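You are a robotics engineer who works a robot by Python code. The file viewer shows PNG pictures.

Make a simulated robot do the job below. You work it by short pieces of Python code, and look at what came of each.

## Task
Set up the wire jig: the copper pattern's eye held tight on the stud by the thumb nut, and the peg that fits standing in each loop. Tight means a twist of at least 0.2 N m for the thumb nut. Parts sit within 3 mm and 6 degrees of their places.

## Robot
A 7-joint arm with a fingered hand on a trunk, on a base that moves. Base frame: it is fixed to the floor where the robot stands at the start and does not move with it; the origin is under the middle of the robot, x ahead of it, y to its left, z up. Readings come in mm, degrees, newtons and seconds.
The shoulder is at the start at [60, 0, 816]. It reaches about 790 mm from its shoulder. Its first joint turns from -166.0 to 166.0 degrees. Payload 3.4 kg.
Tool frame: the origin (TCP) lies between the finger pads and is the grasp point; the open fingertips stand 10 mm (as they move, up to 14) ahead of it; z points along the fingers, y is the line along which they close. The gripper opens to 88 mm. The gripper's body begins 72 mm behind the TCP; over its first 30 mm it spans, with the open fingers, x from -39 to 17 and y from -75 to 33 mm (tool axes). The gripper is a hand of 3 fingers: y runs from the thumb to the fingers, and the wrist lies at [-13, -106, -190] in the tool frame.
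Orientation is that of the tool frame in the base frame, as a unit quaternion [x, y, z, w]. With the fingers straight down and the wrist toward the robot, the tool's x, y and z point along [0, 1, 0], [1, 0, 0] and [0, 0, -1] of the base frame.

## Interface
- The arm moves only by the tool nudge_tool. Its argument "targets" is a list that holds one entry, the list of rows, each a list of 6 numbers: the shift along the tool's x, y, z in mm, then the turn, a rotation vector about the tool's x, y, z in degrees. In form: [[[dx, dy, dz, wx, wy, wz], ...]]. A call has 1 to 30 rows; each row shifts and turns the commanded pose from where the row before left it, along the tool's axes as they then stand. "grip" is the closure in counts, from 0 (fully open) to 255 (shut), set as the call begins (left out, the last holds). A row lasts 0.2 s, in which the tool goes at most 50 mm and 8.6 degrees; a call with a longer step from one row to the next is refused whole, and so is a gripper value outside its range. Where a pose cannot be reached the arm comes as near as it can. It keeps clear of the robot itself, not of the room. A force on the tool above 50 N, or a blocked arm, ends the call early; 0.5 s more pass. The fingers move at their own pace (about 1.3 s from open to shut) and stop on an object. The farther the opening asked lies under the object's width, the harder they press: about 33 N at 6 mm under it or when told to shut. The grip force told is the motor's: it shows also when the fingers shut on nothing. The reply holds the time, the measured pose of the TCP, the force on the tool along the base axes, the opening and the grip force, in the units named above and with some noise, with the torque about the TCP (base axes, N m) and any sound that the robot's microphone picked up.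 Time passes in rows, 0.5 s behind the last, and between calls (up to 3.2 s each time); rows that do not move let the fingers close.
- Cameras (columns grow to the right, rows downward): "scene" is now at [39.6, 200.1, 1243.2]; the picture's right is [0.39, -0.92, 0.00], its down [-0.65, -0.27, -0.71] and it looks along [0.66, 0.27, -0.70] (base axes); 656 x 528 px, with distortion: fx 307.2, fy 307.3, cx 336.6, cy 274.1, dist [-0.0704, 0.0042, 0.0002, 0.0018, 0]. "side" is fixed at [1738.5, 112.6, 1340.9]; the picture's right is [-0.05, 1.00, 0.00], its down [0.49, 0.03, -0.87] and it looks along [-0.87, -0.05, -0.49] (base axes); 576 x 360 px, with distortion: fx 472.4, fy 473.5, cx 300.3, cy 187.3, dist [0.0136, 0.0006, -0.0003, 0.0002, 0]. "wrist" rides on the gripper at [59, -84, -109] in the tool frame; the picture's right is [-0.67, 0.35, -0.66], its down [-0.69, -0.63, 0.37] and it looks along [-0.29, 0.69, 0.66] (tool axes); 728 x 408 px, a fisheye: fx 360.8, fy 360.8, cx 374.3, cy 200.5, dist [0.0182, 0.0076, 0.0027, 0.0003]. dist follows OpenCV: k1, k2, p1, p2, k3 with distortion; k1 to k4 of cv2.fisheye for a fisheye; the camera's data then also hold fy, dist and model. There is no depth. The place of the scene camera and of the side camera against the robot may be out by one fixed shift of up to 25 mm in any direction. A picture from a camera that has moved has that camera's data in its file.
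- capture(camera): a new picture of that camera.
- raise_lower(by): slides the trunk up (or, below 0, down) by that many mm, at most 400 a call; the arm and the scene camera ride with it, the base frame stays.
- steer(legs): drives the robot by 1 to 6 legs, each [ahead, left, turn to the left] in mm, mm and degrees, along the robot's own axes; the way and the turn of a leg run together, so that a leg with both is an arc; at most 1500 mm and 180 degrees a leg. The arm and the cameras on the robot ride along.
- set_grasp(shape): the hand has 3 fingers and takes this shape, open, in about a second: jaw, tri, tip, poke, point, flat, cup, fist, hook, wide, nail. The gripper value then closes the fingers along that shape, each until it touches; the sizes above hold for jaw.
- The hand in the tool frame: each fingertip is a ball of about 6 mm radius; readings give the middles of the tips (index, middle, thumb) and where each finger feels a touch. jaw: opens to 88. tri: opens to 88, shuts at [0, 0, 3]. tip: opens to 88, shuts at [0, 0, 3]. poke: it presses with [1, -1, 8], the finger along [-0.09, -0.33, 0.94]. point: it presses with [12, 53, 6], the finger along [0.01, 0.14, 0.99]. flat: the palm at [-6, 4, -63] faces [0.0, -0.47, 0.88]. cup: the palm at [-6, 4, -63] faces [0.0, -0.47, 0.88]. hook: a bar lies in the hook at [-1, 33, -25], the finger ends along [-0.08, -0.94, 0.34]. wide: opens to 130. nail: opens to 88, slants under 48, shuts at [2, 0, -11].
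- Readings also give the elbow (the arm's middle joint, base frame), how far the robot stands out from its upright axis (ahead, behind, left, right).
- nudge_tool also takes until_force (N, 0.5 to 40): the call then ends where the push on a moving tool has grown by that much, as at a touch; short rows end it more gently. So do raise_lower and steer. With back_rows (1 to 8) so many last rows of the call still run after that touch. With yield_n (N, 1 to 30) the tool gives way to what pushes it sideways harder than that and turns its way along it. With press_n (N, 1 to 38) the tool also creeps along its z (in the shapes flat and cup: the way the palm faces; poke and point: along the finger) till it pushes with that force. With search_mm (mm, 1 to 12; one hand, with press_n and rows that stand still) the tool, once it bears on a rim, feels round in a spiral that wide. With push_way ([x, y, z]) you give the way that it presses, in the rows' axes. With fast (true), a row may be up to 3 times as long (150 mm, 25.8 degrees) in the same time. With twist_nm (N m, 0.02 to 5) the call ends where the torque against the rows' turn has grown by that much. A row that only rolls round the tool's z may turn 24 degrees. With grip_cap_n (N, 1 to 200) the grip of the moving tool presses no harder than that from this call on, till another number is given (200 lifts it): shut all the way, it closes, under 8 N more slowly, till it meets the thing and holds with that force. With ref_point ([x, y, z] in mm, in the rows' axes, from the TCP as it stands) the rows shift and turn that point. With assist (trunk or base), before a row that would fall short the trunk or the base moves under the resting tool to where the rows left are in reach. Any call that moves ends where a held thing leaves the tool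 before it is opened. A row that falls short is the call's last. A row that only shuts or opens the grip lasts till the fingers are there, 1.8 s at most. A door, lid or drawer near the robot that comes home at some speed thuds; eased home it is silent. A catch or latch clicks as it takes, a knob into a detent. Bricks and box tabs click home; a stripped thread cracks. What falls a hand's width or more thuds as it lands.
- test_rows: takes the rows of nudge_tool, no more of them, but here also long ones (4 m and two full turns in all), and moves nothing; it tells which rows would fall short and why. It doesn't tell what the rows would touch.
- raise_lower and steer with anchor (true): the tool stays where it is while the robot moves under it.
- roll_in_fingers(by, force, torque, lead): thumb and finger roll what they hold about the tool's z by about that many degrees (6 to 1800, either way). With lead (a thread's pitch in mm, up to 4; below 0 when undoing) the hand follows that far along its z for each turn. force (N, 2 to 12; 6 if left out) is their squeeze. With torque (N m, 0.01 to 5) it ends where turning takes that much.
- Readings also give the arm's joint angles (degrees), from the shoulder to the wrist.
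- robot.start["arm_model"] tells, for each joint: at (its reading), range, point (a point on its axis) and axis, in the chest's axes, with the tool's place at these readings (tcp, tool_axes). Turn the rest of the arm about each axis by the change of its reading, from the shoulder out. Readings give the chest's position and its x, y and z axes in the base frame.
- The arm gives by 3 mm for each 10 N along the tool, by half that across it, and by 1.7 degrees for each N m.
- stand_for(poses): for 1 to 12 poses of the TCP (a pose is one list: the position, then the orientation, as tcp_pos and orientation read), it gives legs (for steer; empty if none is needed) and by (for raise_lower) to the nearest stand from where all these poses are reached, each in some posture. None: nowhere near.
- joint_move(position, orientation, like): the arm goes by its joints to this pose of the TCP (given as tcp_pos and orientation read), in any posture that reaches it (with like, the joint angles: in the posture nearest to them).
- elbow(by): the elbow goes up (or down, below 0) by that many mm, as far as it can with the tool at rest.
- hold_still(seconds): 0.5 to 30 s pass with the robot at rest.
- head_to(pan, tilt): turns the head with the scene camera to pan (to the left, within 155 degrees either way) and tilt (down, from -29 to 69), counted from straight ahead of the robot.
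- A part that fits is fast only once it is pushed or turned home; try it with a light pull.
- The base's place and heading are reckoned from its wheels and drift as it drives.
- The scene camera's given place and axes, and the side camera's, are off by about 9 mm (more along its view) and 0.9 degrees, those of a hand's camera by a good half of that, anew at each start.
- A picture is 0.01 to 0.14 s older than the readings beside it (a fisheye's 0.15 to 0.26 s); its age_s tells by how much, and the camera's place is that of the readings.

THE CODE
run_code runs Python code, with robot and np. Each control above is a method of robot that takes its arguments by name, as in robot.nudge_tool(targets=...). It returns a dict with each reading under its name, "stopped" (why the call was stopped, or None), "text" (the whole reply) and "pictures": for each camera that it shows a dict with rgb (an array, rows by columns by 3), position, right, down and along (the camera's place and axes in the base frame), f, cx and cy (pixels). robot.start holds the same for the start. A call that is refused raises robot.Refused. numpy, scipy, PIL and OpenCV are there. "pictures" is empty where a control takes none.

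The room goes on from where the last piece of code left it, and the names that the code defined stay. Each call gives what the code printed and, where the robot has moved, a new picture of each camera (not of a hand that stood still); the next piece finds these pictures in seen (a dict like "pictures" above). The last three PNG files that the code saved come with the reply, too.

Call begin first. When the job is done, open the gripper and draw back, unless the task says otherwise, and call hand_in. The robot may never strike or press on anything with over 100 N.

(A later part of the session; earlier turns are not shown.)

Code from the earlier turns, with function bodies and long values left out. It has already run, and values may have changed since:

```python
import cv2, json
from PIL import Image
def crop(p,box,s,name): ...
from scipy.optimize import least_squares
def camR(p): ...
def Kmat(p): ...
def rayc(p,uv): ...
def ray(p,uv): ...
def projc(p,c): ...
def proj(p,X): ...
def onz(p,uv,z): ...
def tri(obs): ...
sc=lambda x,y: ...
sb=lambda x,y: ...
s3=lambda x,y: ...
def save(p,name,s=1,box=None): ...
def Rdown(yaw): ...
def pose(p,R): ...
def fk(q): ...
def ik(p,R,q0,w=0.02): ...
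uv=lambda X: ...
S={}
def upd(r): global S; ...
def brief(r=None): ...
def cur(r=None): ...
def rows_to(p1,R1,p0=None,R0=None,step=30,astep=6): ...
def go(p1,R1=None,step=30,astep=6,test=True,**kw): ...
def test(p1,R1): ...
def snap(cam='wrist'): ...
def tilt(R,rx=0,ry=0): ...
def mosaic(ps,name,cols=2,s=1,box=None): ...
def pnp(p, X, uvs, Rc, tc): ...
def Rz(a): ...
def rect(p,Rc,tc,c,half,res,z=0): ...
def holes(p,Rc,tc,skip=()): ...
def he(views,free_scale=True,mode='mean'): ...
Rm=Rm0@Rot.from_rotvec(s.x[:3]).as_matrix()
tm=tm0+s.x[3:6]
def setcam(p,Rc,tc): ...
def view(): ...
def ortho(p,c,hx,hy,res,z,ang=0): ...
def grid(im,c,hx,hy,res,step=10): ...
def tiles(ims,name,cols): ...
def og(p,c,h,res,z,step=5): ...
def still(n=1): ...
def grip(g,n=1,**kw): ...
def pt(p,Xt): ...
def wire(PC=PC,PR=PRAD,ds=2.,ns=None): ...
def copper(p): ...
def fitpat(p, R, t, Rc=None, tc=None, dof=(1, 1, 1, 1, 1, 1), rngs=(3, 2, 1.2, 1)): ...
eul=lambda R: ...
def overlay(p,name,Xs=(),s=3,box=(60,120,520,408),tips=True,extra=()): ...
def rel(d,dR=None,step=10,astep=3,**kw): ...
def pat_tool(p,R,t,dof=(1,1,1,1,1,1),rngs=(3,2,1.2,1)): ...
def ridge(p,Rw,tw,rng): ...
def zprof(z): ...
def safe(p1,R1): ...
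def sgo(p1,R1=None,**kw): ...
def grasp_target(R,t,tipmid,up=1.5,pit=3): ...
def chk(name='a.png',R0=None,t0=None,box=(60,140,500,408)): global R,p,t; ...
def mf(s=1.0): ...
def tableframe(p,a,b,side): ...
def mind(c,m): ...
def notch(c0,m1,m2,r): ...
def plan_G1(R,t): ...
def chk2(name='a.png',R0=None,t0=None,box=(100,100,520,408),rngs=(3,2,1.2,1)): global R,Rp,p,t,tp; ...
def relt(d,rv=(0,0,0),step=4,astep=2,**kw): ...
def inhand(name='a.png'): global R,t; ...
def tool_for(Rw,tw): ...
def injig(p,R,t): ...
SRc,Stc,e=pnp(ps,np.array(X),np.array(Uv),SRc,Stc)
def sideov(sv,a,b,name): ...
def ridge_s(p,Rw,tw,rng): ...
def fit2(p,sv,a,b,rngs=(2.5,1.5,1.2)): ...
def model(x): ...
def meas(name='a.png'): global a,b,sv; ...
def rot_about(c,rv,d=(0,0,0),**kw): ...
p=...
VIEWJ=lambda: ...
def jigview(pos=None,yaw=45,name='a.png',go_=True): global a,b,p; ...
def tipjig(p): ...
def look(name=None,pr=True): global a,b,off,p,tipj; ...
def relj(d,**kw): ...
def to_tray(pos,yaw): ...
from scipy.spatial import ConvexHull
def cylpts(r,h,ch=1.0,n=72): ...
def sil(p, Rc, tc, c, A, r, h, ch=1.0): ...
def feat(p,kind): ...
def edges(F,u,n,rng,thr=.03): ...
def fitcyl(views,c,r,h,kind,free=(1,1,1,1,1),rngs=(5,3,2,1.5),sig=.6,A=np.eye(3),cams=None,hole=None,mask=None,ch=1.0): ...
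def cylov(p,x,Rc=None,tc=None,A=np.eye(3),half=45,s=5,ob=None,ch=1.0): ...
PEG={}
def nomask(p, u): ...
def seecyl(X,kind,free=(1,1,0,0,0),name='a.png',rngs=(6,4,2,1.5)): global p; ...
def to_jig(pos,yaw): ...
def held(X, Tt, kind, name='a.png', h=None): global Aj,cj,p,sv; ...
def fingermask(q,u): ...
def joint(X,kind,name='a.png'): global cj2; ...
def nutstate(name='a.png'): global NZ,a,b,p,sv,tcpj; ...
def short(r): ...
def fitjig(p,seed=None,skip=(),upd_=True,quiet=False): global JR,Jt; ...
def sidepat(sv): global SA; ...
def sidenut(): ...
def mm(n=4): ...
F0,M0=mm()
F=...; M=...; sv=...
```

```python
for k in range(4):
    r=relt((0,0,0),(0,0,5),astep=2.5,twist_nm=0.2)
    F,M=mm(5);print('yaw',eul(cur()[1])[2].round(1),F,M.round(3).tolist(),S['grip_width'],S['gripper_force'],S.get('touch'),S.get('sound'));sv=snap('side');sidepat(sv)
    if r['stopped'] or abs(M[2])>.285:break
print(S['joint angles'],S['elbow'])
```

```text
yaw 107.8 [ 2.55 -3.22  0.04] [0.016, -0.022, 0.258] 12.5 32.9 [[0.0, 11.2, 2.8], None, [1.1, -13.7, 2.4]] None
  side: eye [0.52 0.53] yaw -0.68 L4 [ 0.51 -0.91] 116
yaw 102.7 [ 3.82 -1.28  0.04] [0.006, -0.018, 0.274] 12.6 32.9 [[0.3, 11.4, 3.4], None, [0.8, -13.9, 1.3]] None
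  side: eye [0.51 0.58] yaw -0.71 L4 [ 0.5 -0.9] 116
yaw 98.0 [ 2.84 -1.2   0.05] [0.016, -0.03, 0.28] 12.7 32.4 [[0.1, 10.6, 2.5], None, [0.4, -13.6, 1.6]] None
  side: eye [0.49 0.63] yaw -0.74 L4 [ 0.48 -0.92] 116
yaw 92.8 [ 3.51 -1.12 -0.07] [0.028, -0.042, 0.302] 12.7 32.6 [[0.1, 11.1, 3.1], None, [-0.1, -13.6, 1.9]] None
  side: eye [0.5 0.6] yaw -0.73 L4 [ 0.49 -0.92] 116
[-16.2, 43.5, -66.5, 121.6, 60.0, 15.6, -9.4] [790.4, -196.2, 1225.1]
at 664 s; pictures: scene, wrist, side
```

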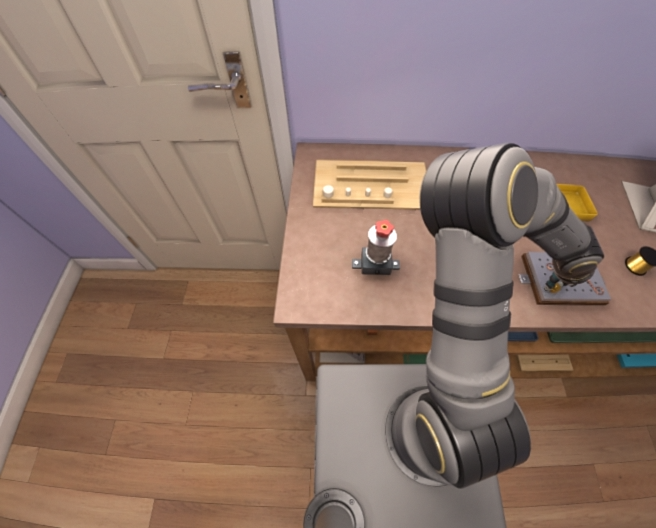

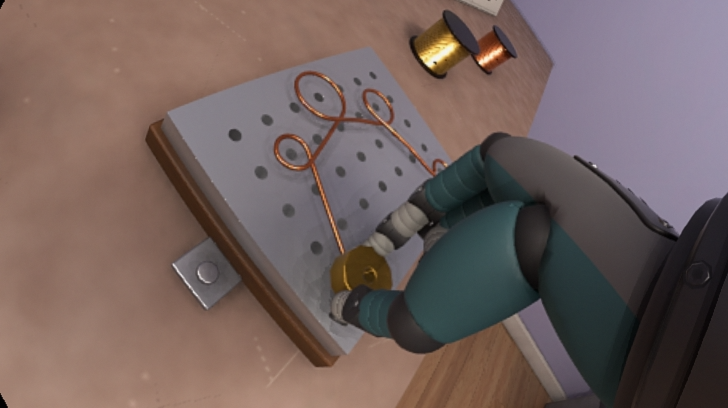

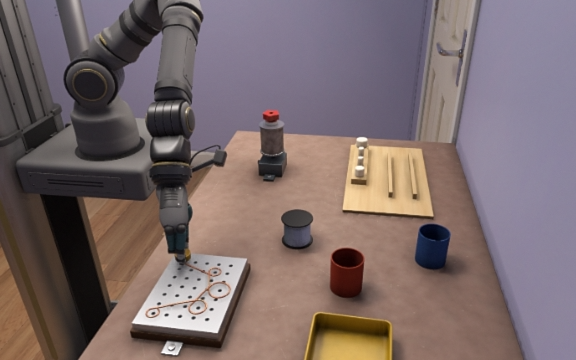

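```python
grip(125,4);F,M=mm(3);print(F,M.round(3).tolist(),S['grip_width'])
relj([0,0,45],step=8)
jigview([78,5,75],45)
sv=snap('side');sidepat(sv);print(S['joint angles'],S['elbow'])
```

```text
[ 0.12  0.06 -0.12] [0.007, -0.013, 0.013] 45.3
  jig: holes 23 rms 0.12 at [1151.76 -153.09  845.9 ] [ 0.06  0.   -9.45]
  flat: yaw -0.54 n 150 0.12 offsets [[-0.2, 0.36], [0.37, 0.17], [0.55, -0.2], [0.36, -0.58], [-0.2, -0.77]] | free: [-0.29  0.54  1.  ] [-0.28 -0.24 -0.65] 0.08
  side: eye [0.43 0.5 ] yaw -0.67 L4 [ 0.42 -0.89] 116
[22.5, 28.2, -43.3, 105.5, 62.6, 27.9, -60.5] [878.2, -273.8, 1265.1]
at 671 s; pictures: scene, wrist, side, a.png
```

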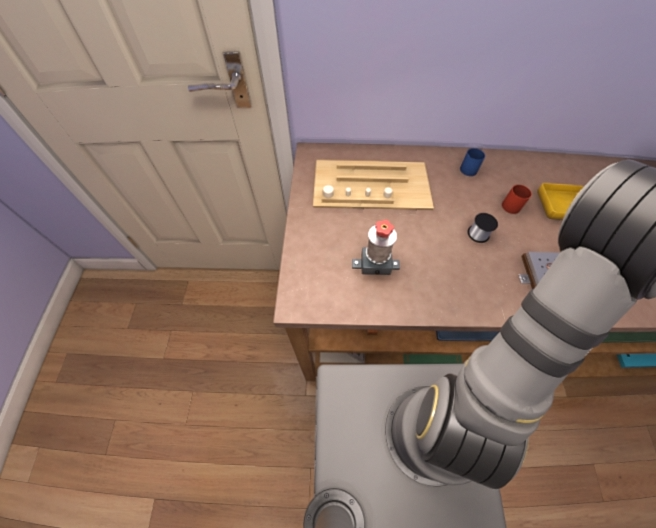

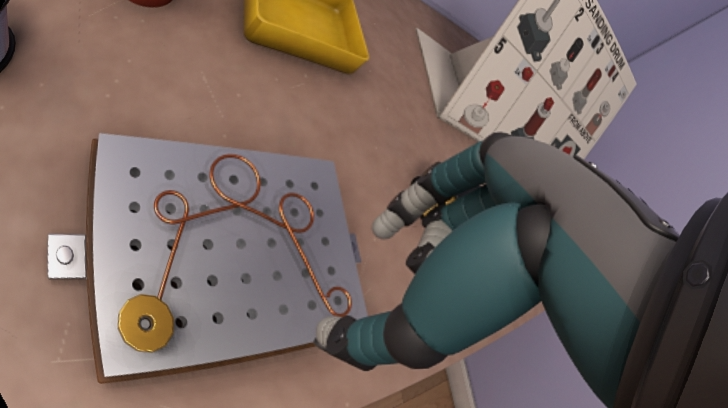

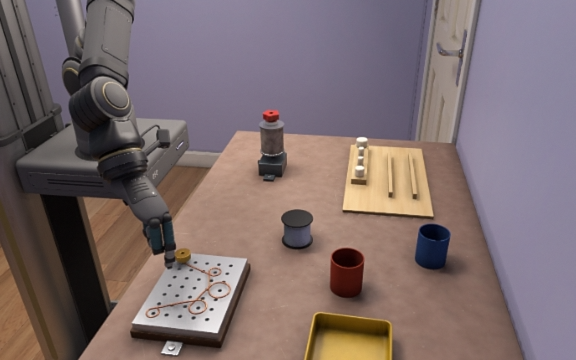

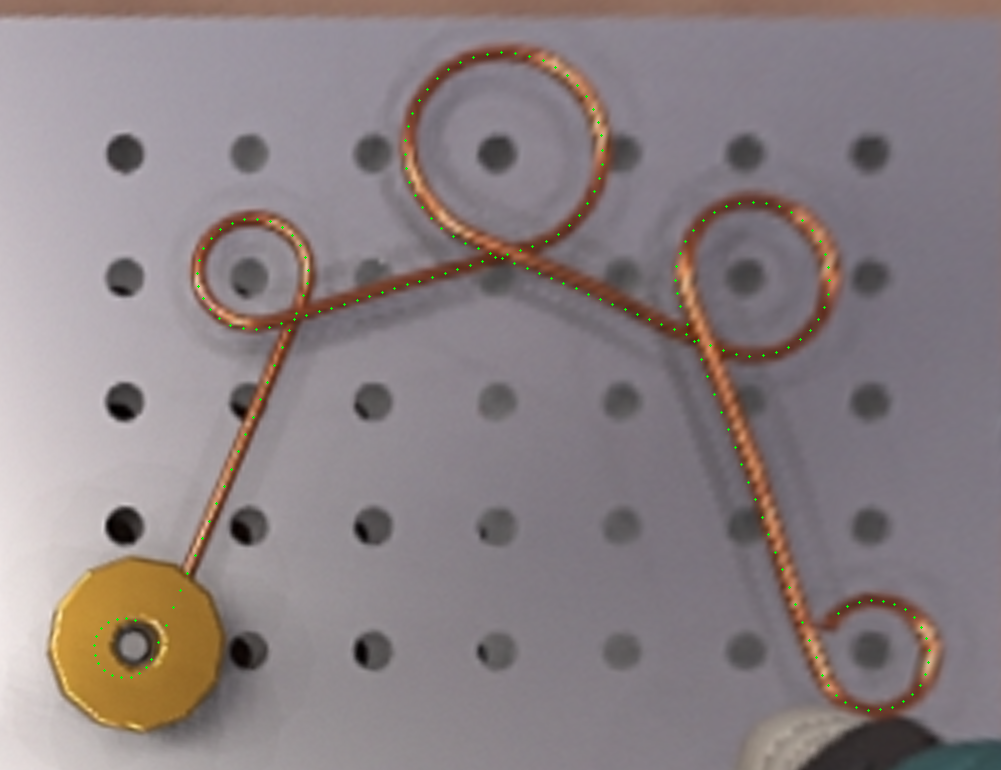

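```python
grip(150,1)
to_tray((PEG['C'][0],PEG['C'][1],905),80.5)
print(S['joint angles'],S['elbow'])
X=seecyl(np.r_[PEG['C'][:2],861.7,6.9,18],'peg')
```

```text
[-33.6, 42.3, -37.1, 85.9, 39.1, 25.0, -17.0] [719.3, -201.4, 1222.0]
  at [798.46 184.35 861.7    6.9   18.  ] n 92 0.25 | top in tool [ 1.51  0.57 44.85] tips [[-0.4, 24.2, 4.7], [0.1, -25.2, 3.7]] w 35.1 gf 0.0 touch None F [0.08, -0.04, 0.21]
at 681 s; pictures: scene, wrist, side, a.png
```

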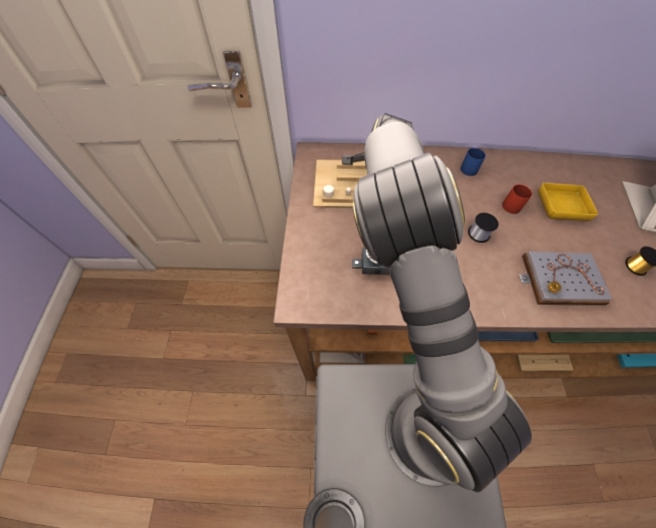

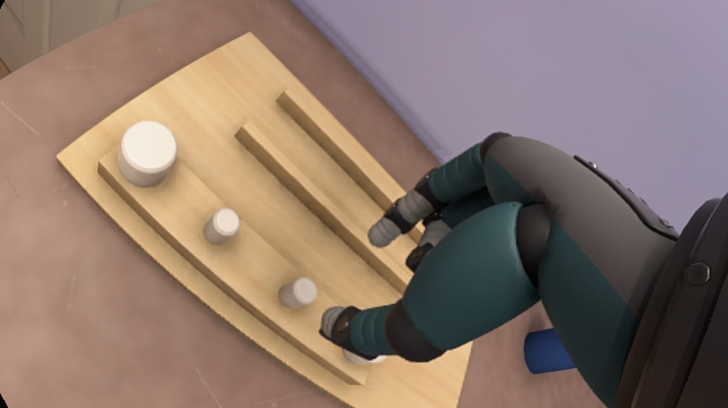

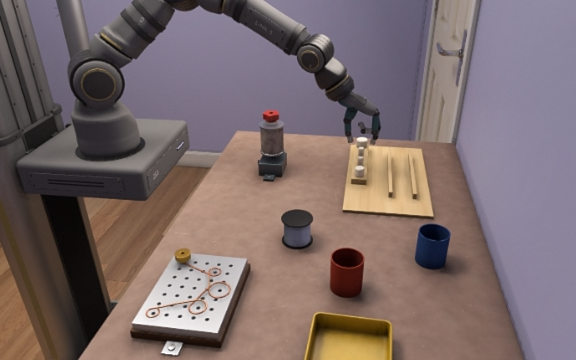

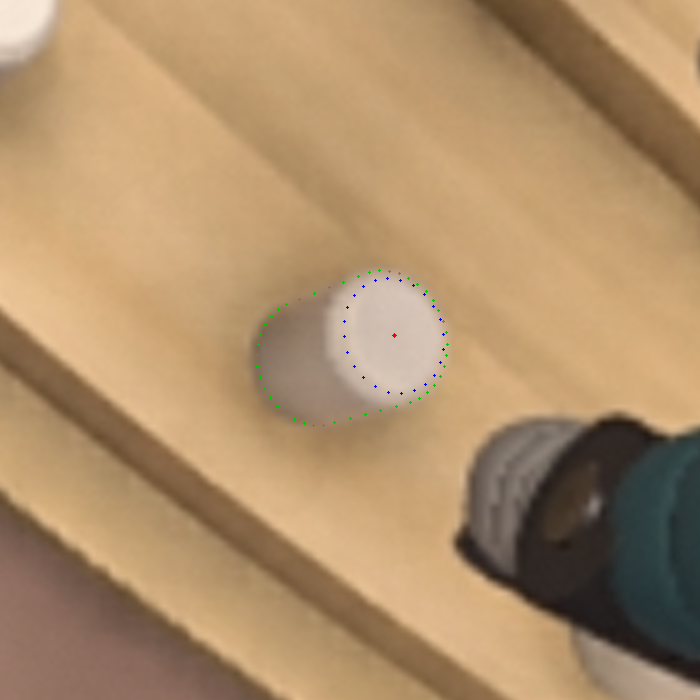

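```python
def toolpos(X): return p['R'].T@(X[:3]-p['tcp'])
def approach(X,goal,zs=(20,)):
    for z in zs:
        relt(toolpos(X)-np.array([goal[0],goal[1],z]),step=5);X=seecyl(X,'peg',name=None)
    relt(toolpos(X)-np.array(goal),step=3,until_force=4);X=seecyl(X,'peg')
    return X
X=approach(X,(0,-.7,-3.5),zs=(20,8))
```

```text
at [798.14 182.97 861.7    6.9   18.  ] n 84 0.23 | top in tool [-0.39 -1.01 19.36] tips [[-0.4, 24.2, 4.7], [0.1, -25.2, 3.7]] w 35.1 gf 0.0 touch None F [0.03, -0.09, -0.21]
  at [797.83 183.11 861.7    6.9   18.  ] n 92 0.4 | top in tool [-0.74 -0.47  7.85] tips [[-0.4, 24.2, 4.7], [0.1, -25.2, 3.7]] w 35.1 gf 0.0 touch None F [-0.12, -0.49, 0.13]
  at [798.53 184.05 861.7    6.9   18.  ] n 104 0.58 | top in tool [-0.06 -1.22 -1.46] tips [[-0.4, 24.2, 4.7], [0.1, -25.2, 3.7]] w 35.1 gf 0.2 touch None F [-0.07, -0.06, 0.12]
at 686 s; pictures: scene, wrist, side, a.png
```

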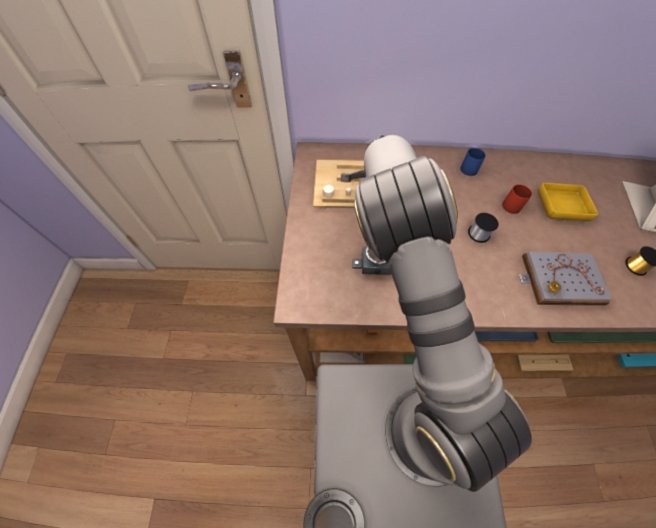

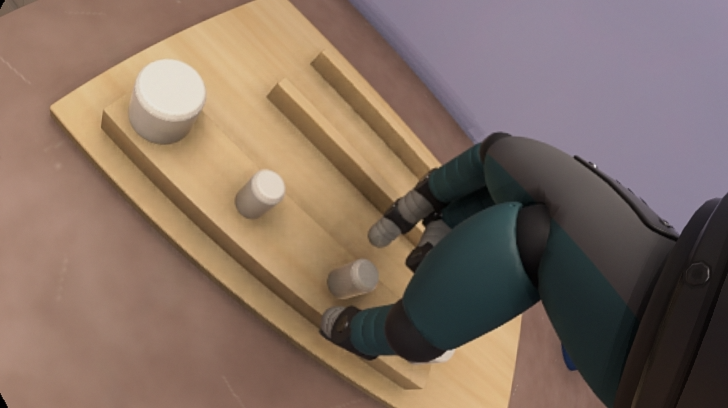

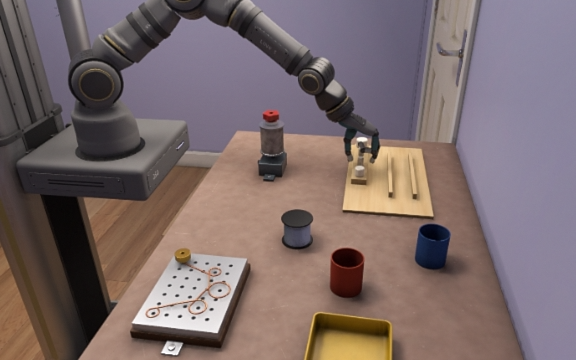

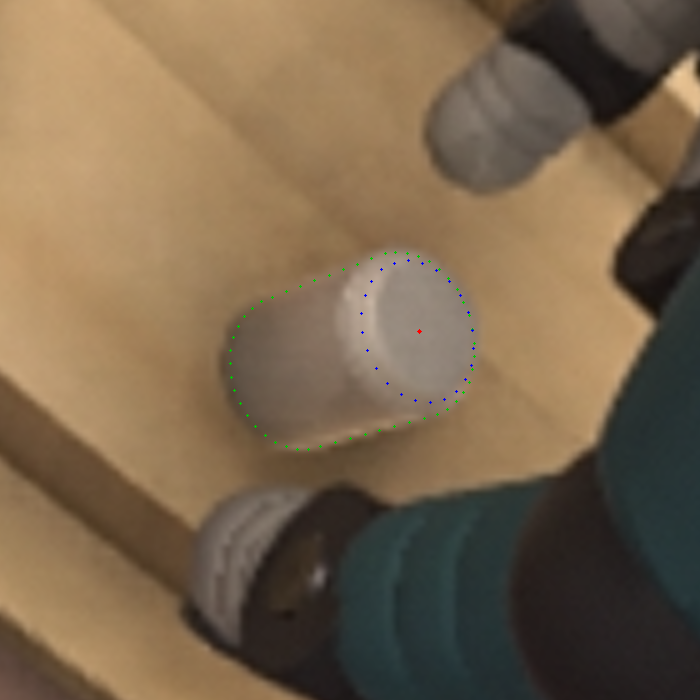

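```python
relt((0,0,3),step=1.5,until_force=4);X=seecyl(X,'peg',name=None)
grip(255,3,grip_cap_n=7);short(S);X=seecyl(X,'peg',name=None);Tt=toolpos(X)
for dz in (4,6,8,14):
    r=rel((0,0,dz),step=2,until_force=5);print(dz,mf(.5),S['grip_width'],S['gripper_force'])
    if r['stopped']:break
p=view();sv=snap('side')
def crop(p,uv,half,s):
    u,v=int(uv[0]),int(uv[1]);return np.array(Image.fromarray(p['rgb']).crop((u-half,v-half,u+half,v+half)).resize((2*half*s,2*half*s),Image.BICUBIC))
tiles([crop(p,(345,285),70,5),crop(sv,(362,150),29,12)],'a.png',2)
```

```text
at [798.19 183.66 861.7    6.9   18.  ] n 107 0.49 | top in tool [-0.04 -1.6  -5.54] tips [[-0.4, 24.2, 4.7], [0.1, -25.2, 3.7]] w 35.1 gf 0.0 touch None F [-0.13, 0.21, 0.56]
['force: [-0.1, -0.2, -0.4]', 'mean force: [0.11, 0.01, -0.05]', 'moment: [-0.02, -0.04, -0.04]', 'grip_width: 8.3', 'gripper_force: 6.8', 'touch: [[-0.1, 4.6, 3.8], -, [-1.4, -9.0, 2.6]]']
  at [798.93 183.38 861.7    6.9   18.  ] n 27 0.4 | top in tool [-0.84 -1.86 -5.48] tips [[1.6, 7.6, 4.3], [0.1, -13.2, 2.7]] w 7.5 gf 3.9 touch [[0.0, 4.3, 4.1], None, [-1.4, -9.7, 3.0]] F [-0.08, 0.46, 0.01]
4 [-0.2   0.19 -0.04] 8.3 3.2
6 [0.22 0.23 0.35] 8.4 2.8
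8 [ 0.32 -0.25  0.15] 8.4 3.2
14 [0.1  0.41 0.11] 6.6 3.2
at 698 s; pictures: scene, wrist, side, a.png
```

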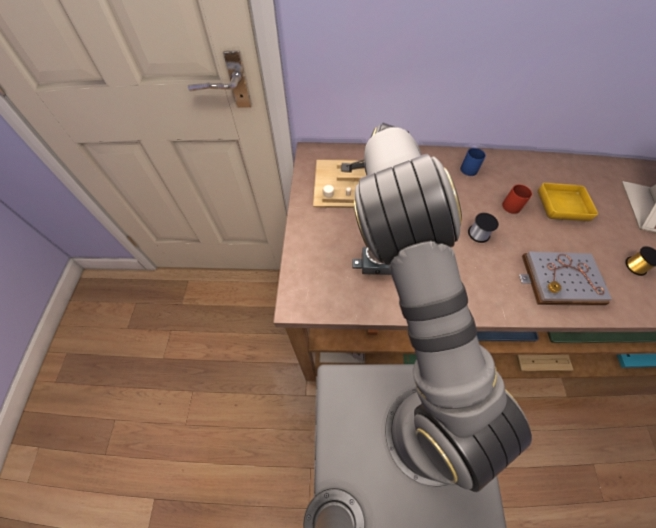

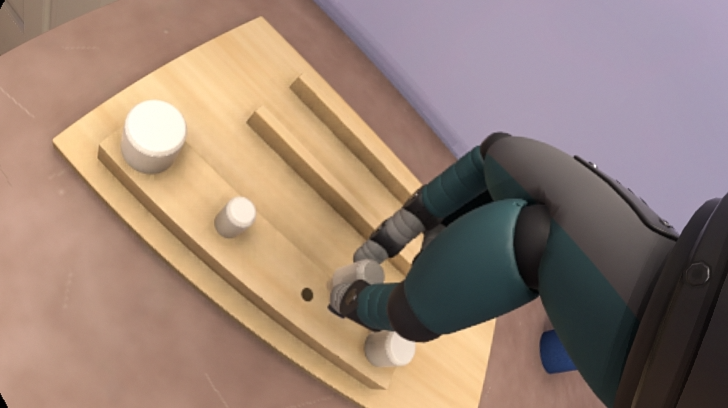

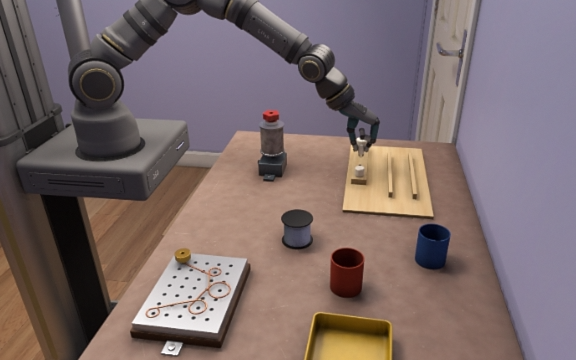

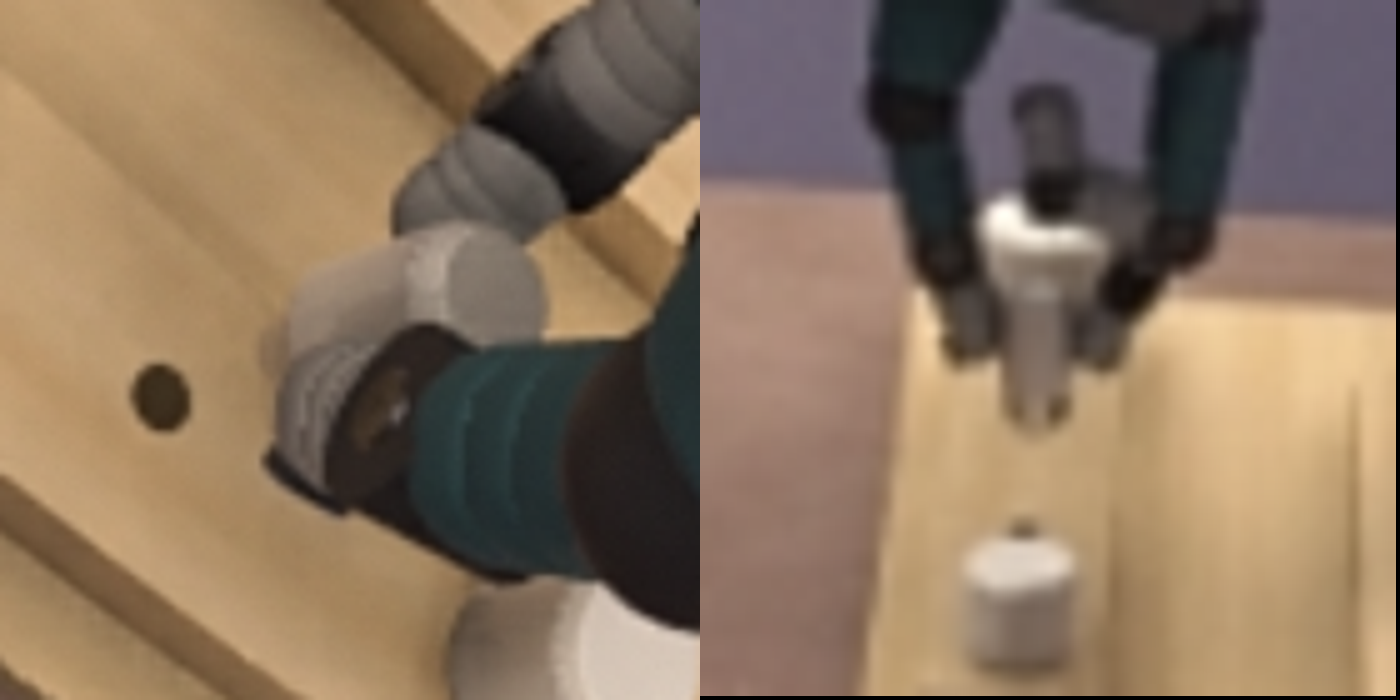

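```python
Tt=np.array([-.5,-1.9,-5.4])
to_jig([120,0,55],88)
print(S['joint angles'],S['elbow'],S['grip_width'],S['gripper_force'])
Tt=held(np.r_[0,0,0,7,18],Tt,'peg')
```

```text
[44.0, 48.7, -38.4, 77.8, 72.3, 65.7, -100.8] [966.9, -274.3, 1199.5] 5.1 5.2
  top in tool [-8.49  8.81  5.98] 12 0.16 | top in jig [127.25   7.97  47.41] tool axis [0.007, -0.002, 1.0] w 5.1 gf 5.6 F [-0.09, -0.03, 0.48]
at 710 s; pictures: scene, wrist, side, a.png
```

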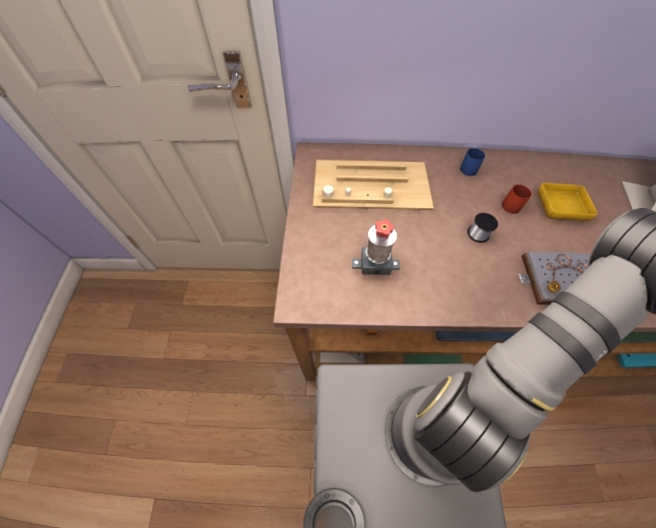

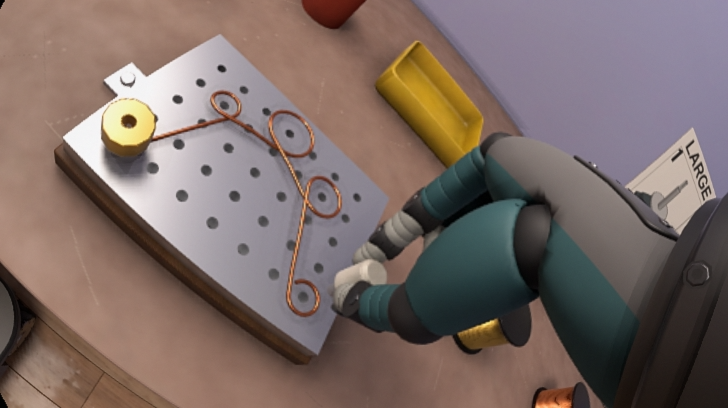

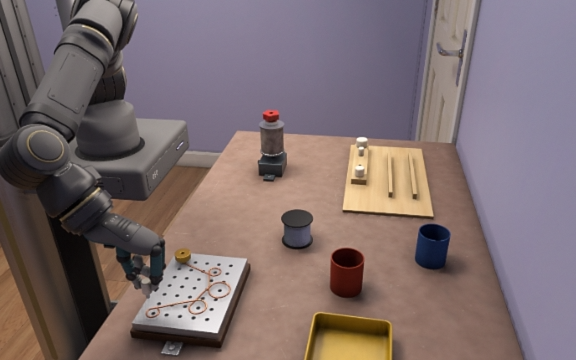

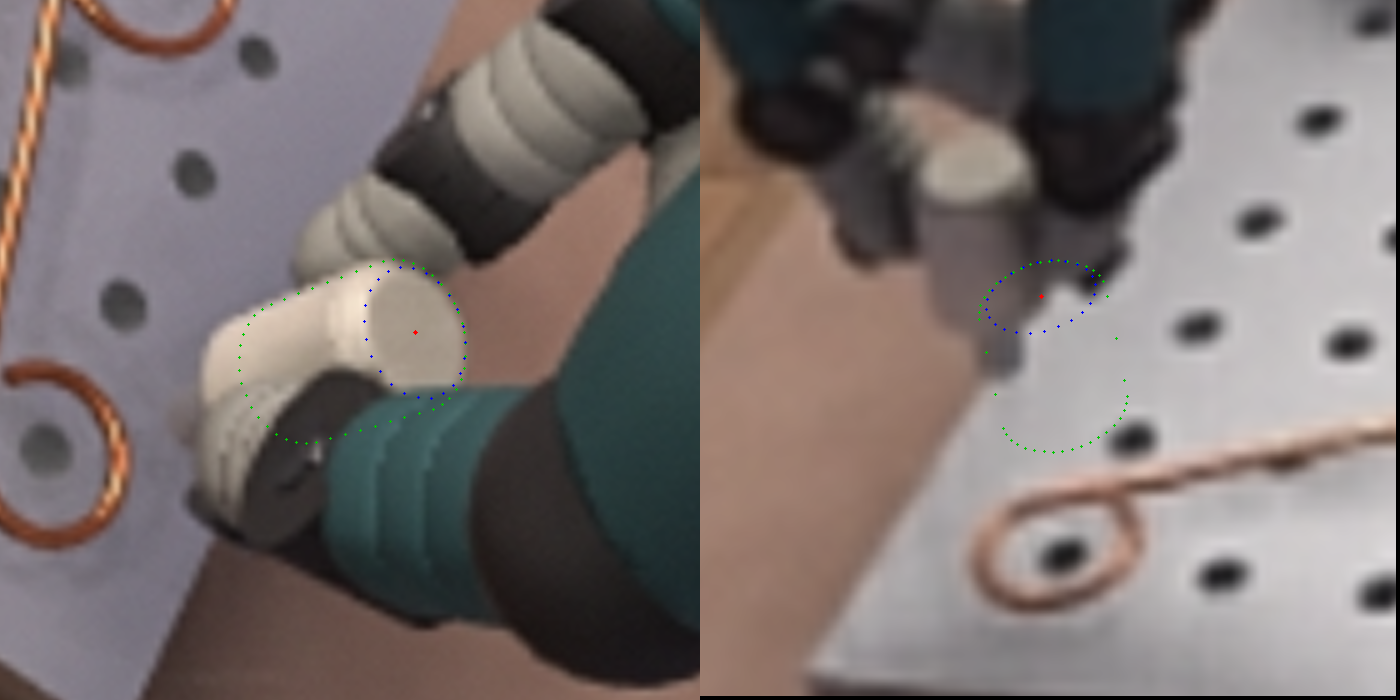

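```python
print(S['fingertips'],S.get('touch'))
def avg(cam,n=5):
    ps=[snap(cam) for i in range(n)];q=ps[0];q['rgb']=np.mean([x['rgb'].astype(float) for x in ps],0).round().astype(np.uint8);return q
def gcrop(p,uv,half,s,tick=5,gain=1.0):
    u,v=int(uv[0]),int(uv[1]);im=np.array(Image.fromarray(p['rgb']).crop((u-half,v-half,u+half,v+half)).resize((2*half*s,2*half*s),Image.BICUBIC))
    im=np.clip(im*gain,0,255).astype(np.uint8)
    for k in range((u-half)//tick*tick+tick,u+half,tick):
        x=int((k-(u-half)+.5)*s);cv2.line(im,(x,0),(x,8),(255,255,0),1)
        if k%(2*tick)==0:cv2.putText(im,str(k),(x-14,22),0,.45,(255,255,0),1)
    for k in range((v-half)//tick*tick+tick,v+half,tick):
        y=int((k-(v-half)+.5)*s);cv2.line(im,(0,y),(8,y),(255,255,0),1)
        if k%(2*tick)==0:cv2.putText(im,str(k),(10,y+5),0,.45,(255,255,0),1)
    return im
sv=avg('side')
tiles([gcrop(p,(358,284),40,10),gcrop(sv,(147,287),20,20,gain=1.3)],'a.png',2)
```

```text
[[1.0, 8.3, 4.7], [-6.3, -2.0, -48.0], [-0.3, -12.7, 3.3]] [[0.3, 5.5, 4.0], None, [-0.8, -8.5, 3.2]]
at 710 s; pictures: a.png
```

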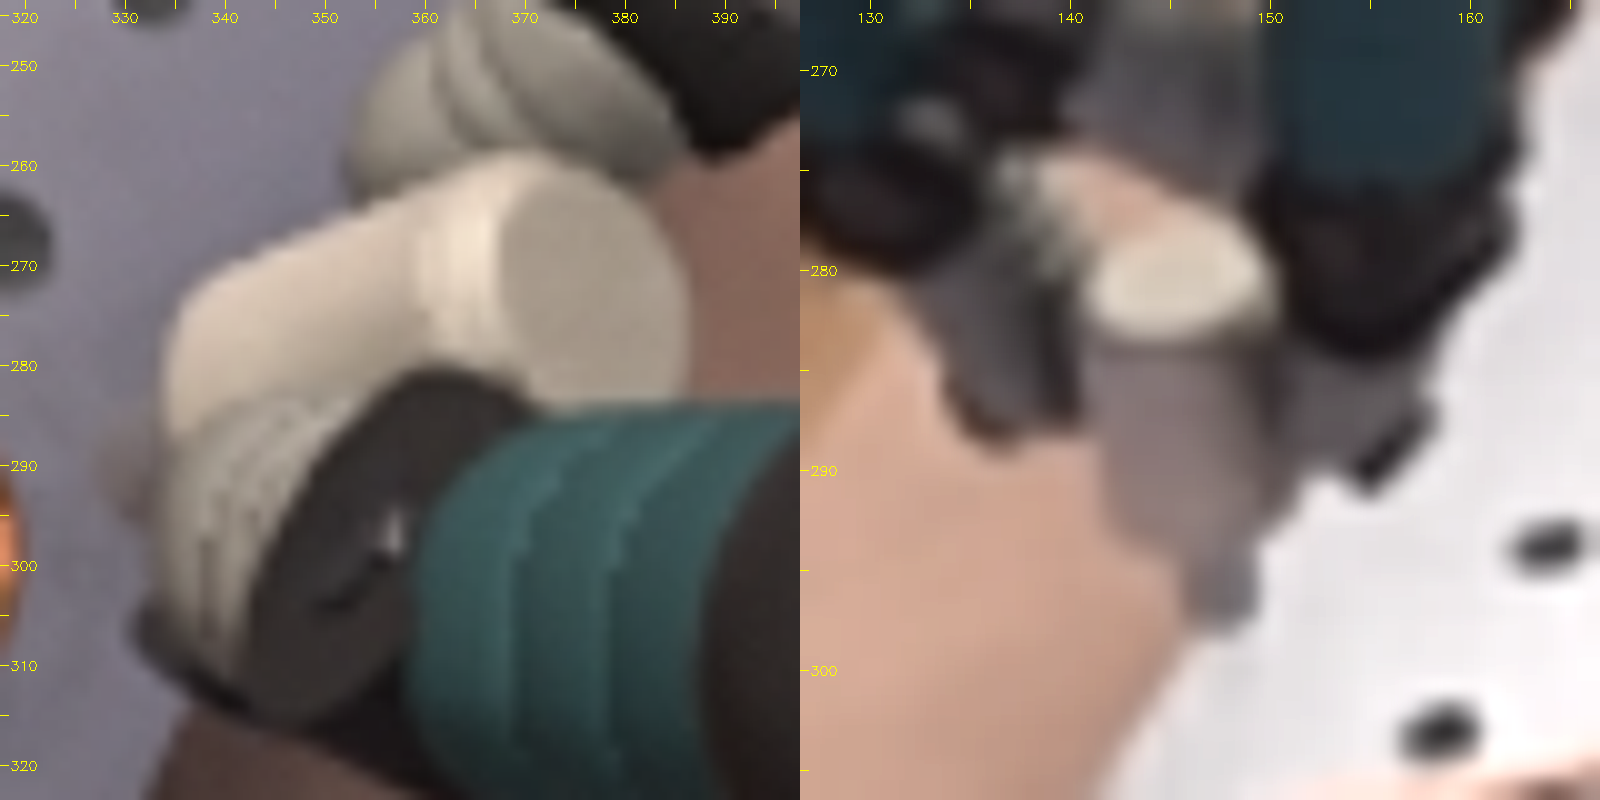

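```python
def tri(obs,x0):
    s=least_squares(lambda x:np.concatenate([projc(q,(x-tc)@Rc)[0]-uv for q,Rc,tc,uv in obs]),x0);return s.x,s.fun
M=p['Rc']@Rm.T;tcpj=M@(-tm)+p['tc'];print('tcp',tcpj)
top,e=tri([(p,p['Rc'],p['tc'],(376.8,273.8)),(sv,SRc,Stc,(145.4,280.2))],tcpj);print(top,e,'in tool',M.T@(top-tcpj))
bot,e=tri([(p,p['Rc'],p['tc'],(331.5,290.5)),(sv,SRc,Stc,(147.7,297.0))],tcpj);print(bot,e,'in tool',M.T@(bot-tcpj),bot-top)
def pegrings(r,H=20,L=10,rp=2.8):
    return [(r-1.2,0),(r,-1.2),(r,-H+.8),(r-.8,-H)],[(rp,-H),(rp,-H-L+.8),(rp-.8,-H-L)]
an=np.linspace(0,2*np.pi,60,endpoint=False);CIR=np.c_[np.cos(an),np.sin(an)]
def ringpts(rs):return np.concatenate([np.c_[CIR*r,np.full(len(CIR),z)] for r,z in rs])
def pegov(q,Rc,tc,c,A,r,half,s,H=20,L=10,gain=1.0,extra=None):
    cc=np.round(projc(q,(c-A[:,2]*14-tc)@Rc)[0]).astype(int);Mx=np.array([[s,0,(half-cc[0]+.5)*s-.5],[0,s,(half-cc[1]+.5)*s-.5]],float)
    im=cv2.warpAffine(np.clip(q['rgb']*gain,0,255).astype(np.uint8),Mx,(2*half*s,2*half*s),flags=cv2.INTER_CUBIC);g=lambda U:np.round(np.c_[U,np.ones(len(U))]@Mx.T).astype(np.int32)
    def dots(U,col,closed=True):
        G=g(U)
        for i in range(len(G)):
            a_,b_=G[i],G[(i+1)%len(G)];n=max(1,int(np.linalg.norm(b_-a_)/12))
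            if n==1 and i%2:continue
            for w in np.arange(n)/n:cv2.circle(im,tuple(np.round(a_+(b_-a_)*w).astype(int).tolist()),1,col,-1)
    for rs,col in zip(pegrings(r,H,L),((0,200,0),(255,0,0))):
        U=projc(q,(ringpts(rs)@A.T+c-tc)@Rc);dots(U[ConvexHull(U).vertices],col)
    dots(projc(q,(ringpts([(r-1.2,0)])@A.T+c-tc)@Rc),(0,0,255))
    if extra is not None:dots(projc(q,(ringpts([(3,0)])+extra-tc)@Rc),(255,255,0))
    return im
def axisA(d):
    z=np.array(d,float);z/=np.linalg.norm(z);x=np.cross([0,1,0],z);x/=np.linalg.norm(x);return np.c_[x,np.cross(z,x),z]
A=axisA(top-bot)
tiles([pegov(p,p['Rc'],p['tc'],top,A,7,40,10,20,9),pegov(sv,SRc,Stc,top,A,7,20,20,20,9,1.3)],'a.png',2)
```

```text
tcp [118.46  -0.5   53.43]
[120.04  -1.39  59.52] [-0.   -0.03 -0.1   0.05] in tool [-1.58 -0.81 -6.1 ]
[119.77  -2.77  29.02] [ 0.01  0.11  0.29 -0.13] in tool [-1.57 -2.26 24.4 ] [ -0.28  -1.38 -30.5 ]
at 710 s; pictures: a.png
```

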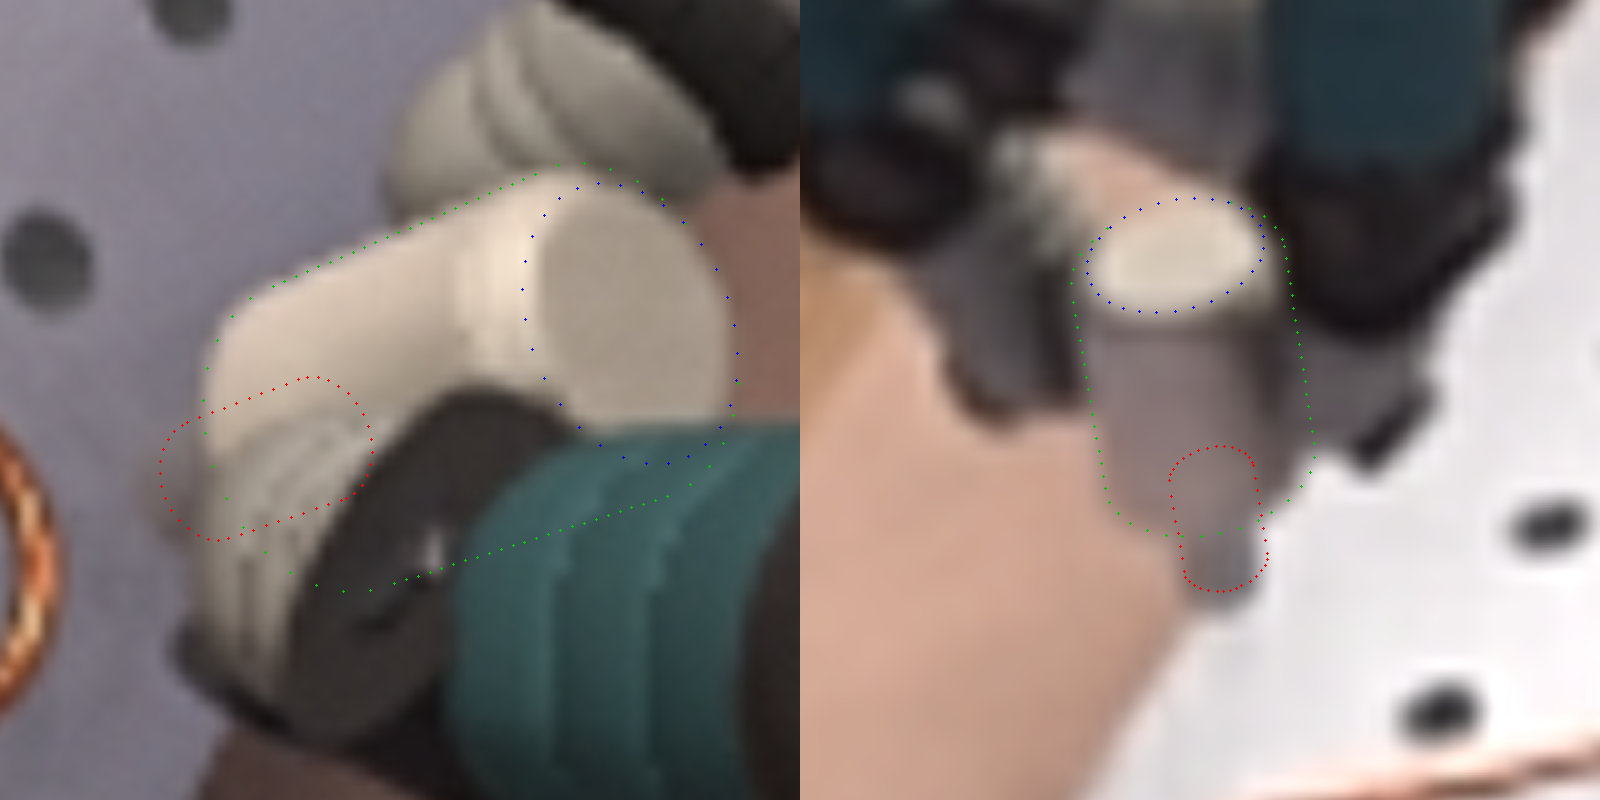

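```python
TopT=M.T@(top-tcpj);BotT=M.T@(bot-tcpj);PR=6.8;PH=20;PL=10.5
def pegstate(name='a.png',hole=None,half=40):
    global p,sv,M,tcpj,top,bot
    p=view();fitjig(p,quiet=True);sv=avg('side',3)
    M=p['Rc']@Rm.T;tcpj=M@(-tm)+p['tc'];top=tcpj+M@TopT;bot=tcpj+M@BotT
    print('  tcp',tcpj,'top',top,'pin end',bot,'holes',p['nh'],'F',S.get('mean force'),'w',S['grip_width'],'gf',S['gripper_force'],S.get('touch'))
    if name:
        A=axisA(top-bot);ex=None if hole is None else np.r_[hole,0]
        tiles([pegov(p,p['Rc'],p['tc'],top,A,PR,half,400//half,PH,PL,extra=ex),pegov(sv,SRc,Stc,top,A,PR,half//2,800//half,PH,PL,1.3,extra=ex)],name,2)
HO=np.array([120.,0])
relj(np.r_[HO,12]-bot,step=5);pegstate(None)
relj(np.r_[HO,5]-bot,step=2);pegstate(hole=HO)
```

```text
tcp [120.18   2.44  36.35] top [121.77   1.55  42.44] pin end [121.49   0.17  11.94] holes 21 F [-0.28, 0.14, 0.12] w 5.1 gf 5.4 [[0.4, 5.1, 3.6], None, [-0.8, -8.9, 3.1]]
  tcp [117.98   2.05  30.45] top [119.57   1.15  36.54] pin end [119.31  -0.21   6.04] holes 19 F [0.3, 0.05, -0.08] w 5.1 gf 5.6 [[0.3, 5.3, 3.2], None, [-0.9, -9.6, 2.7]]
at 713 s; pictures: scene, wrist, side, a.png
```

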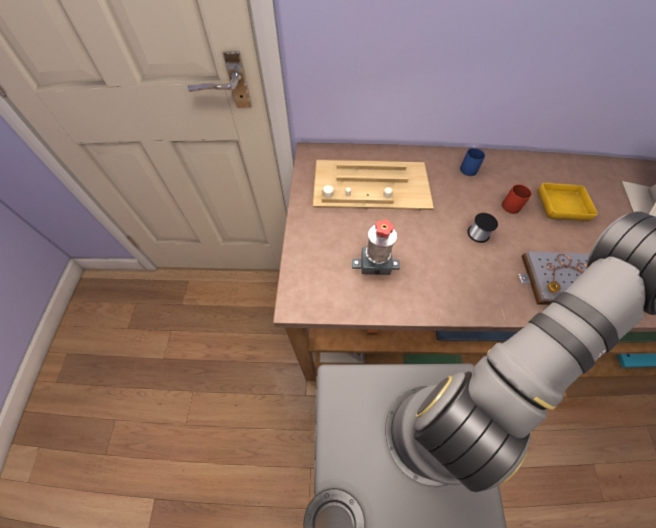

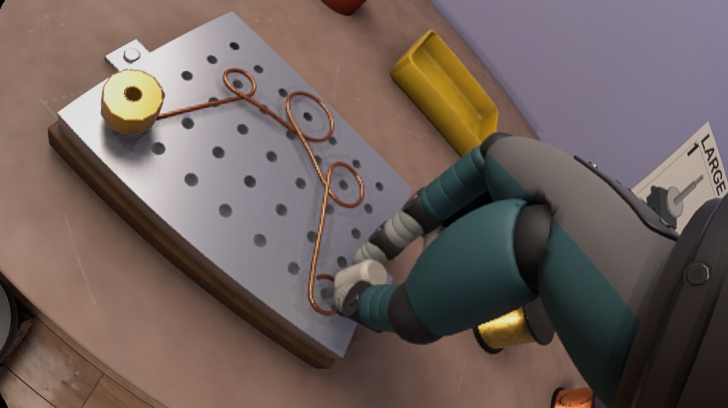

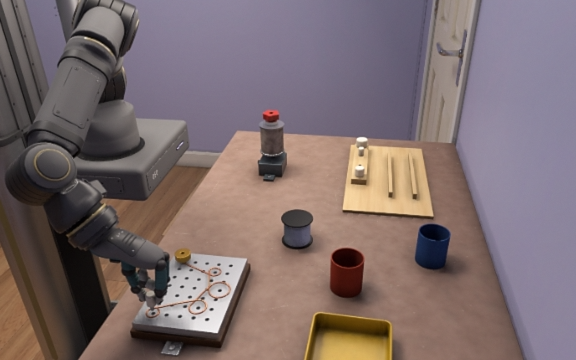

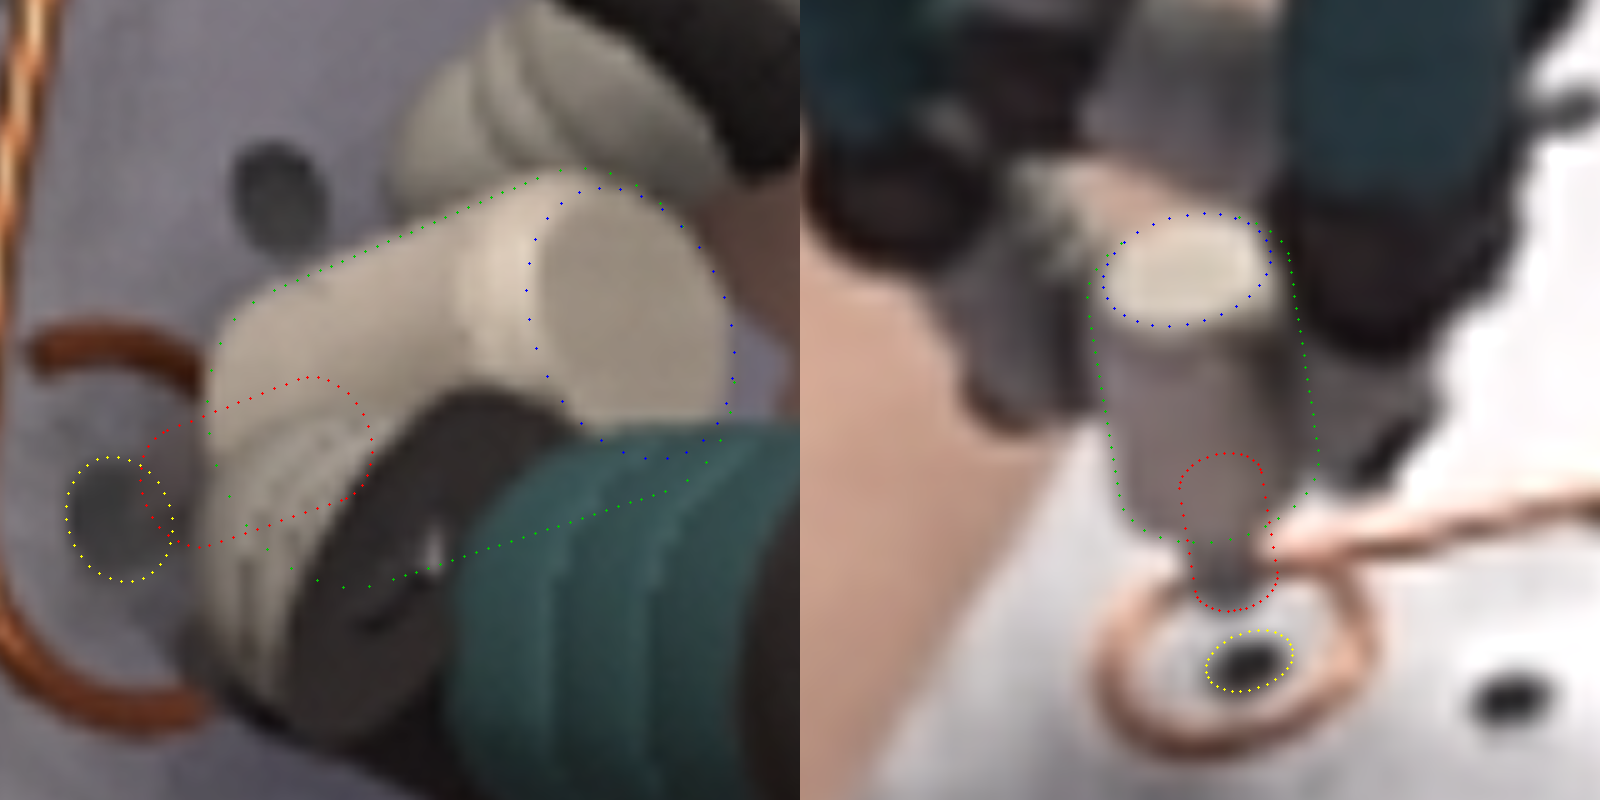

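```python
relj(np.r_[HO+[0,.2],2.5]-bot,step=1.5);pegstate(None)
for k in range(3):
    if np.linalg.norm(bot[:2]-HO-[0,.2])<.5:break
    relj(np.r_[.7*(HO+[0,.2]-bot[:2]),0],step=1);pegstate(None)
r=relj([0,0,-bot[2]-4],step=1,until_force=2);pegstate(hole=HO)
```

```text
tcp [117.9    2.32  25.93] top [119.49   1.42  32.01] pin end [119.23   0.08   1.51] holes 19 F [-0.03, 0.38, -0.03] w 5.1 gf 5.3 [[0.2, 4.9, 4.7], None, [-1.2, -9.0, 3.1]]
  tcp [119.1    3.09  26.67] top [120.69   2.19  32.76] pin end [120.42   0.83   2.25] holes 19 F [0.13, 0.04, 0.06] w 5.1 gf 5.6 [[0.3, 5.0, 3.6], None, [-0.5, -9.0, 2.9]]
  tcp [119.1    3.09  26.64] top [120.69   2.2   32.73] pin end [120.42   0.84   2.22] holes 19 F [-0.33, -0.13, 0.16] w 5.1 gf 5.1 [[-0.5, 5.0, 4.4], None, [-0.9, -8.9, 3.1]]
  tcp [118.38   1.67  26.39] top [119.96   0.78  32.48] pin end [119.7   -0.61   1.98] holes 19 F [0.18, 0.17, -0.28] w 5.1 gf 5.1 [[-0.2, 4.7, 4.2], None, [-1.1, -8.4, 3.3]]
STOPPED stopped in row 5: the force on the tool changed by as much as was asked; the commanded pose now lies on the row's line, as far along as the tool got
  tcp [118.16   1.56  24.16] top [119.76   0.67  30.25] pin end [119.46  -0.71  -0.25] holes 19 F [0.11, 0.21, 1.07] w 7.3 gf 3.4 [[0.1, 5.0, 4.4], None, [-1.1, -9.2, 3.1]]
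at 719 s; pictures: scene, wrist, side, a.png
```

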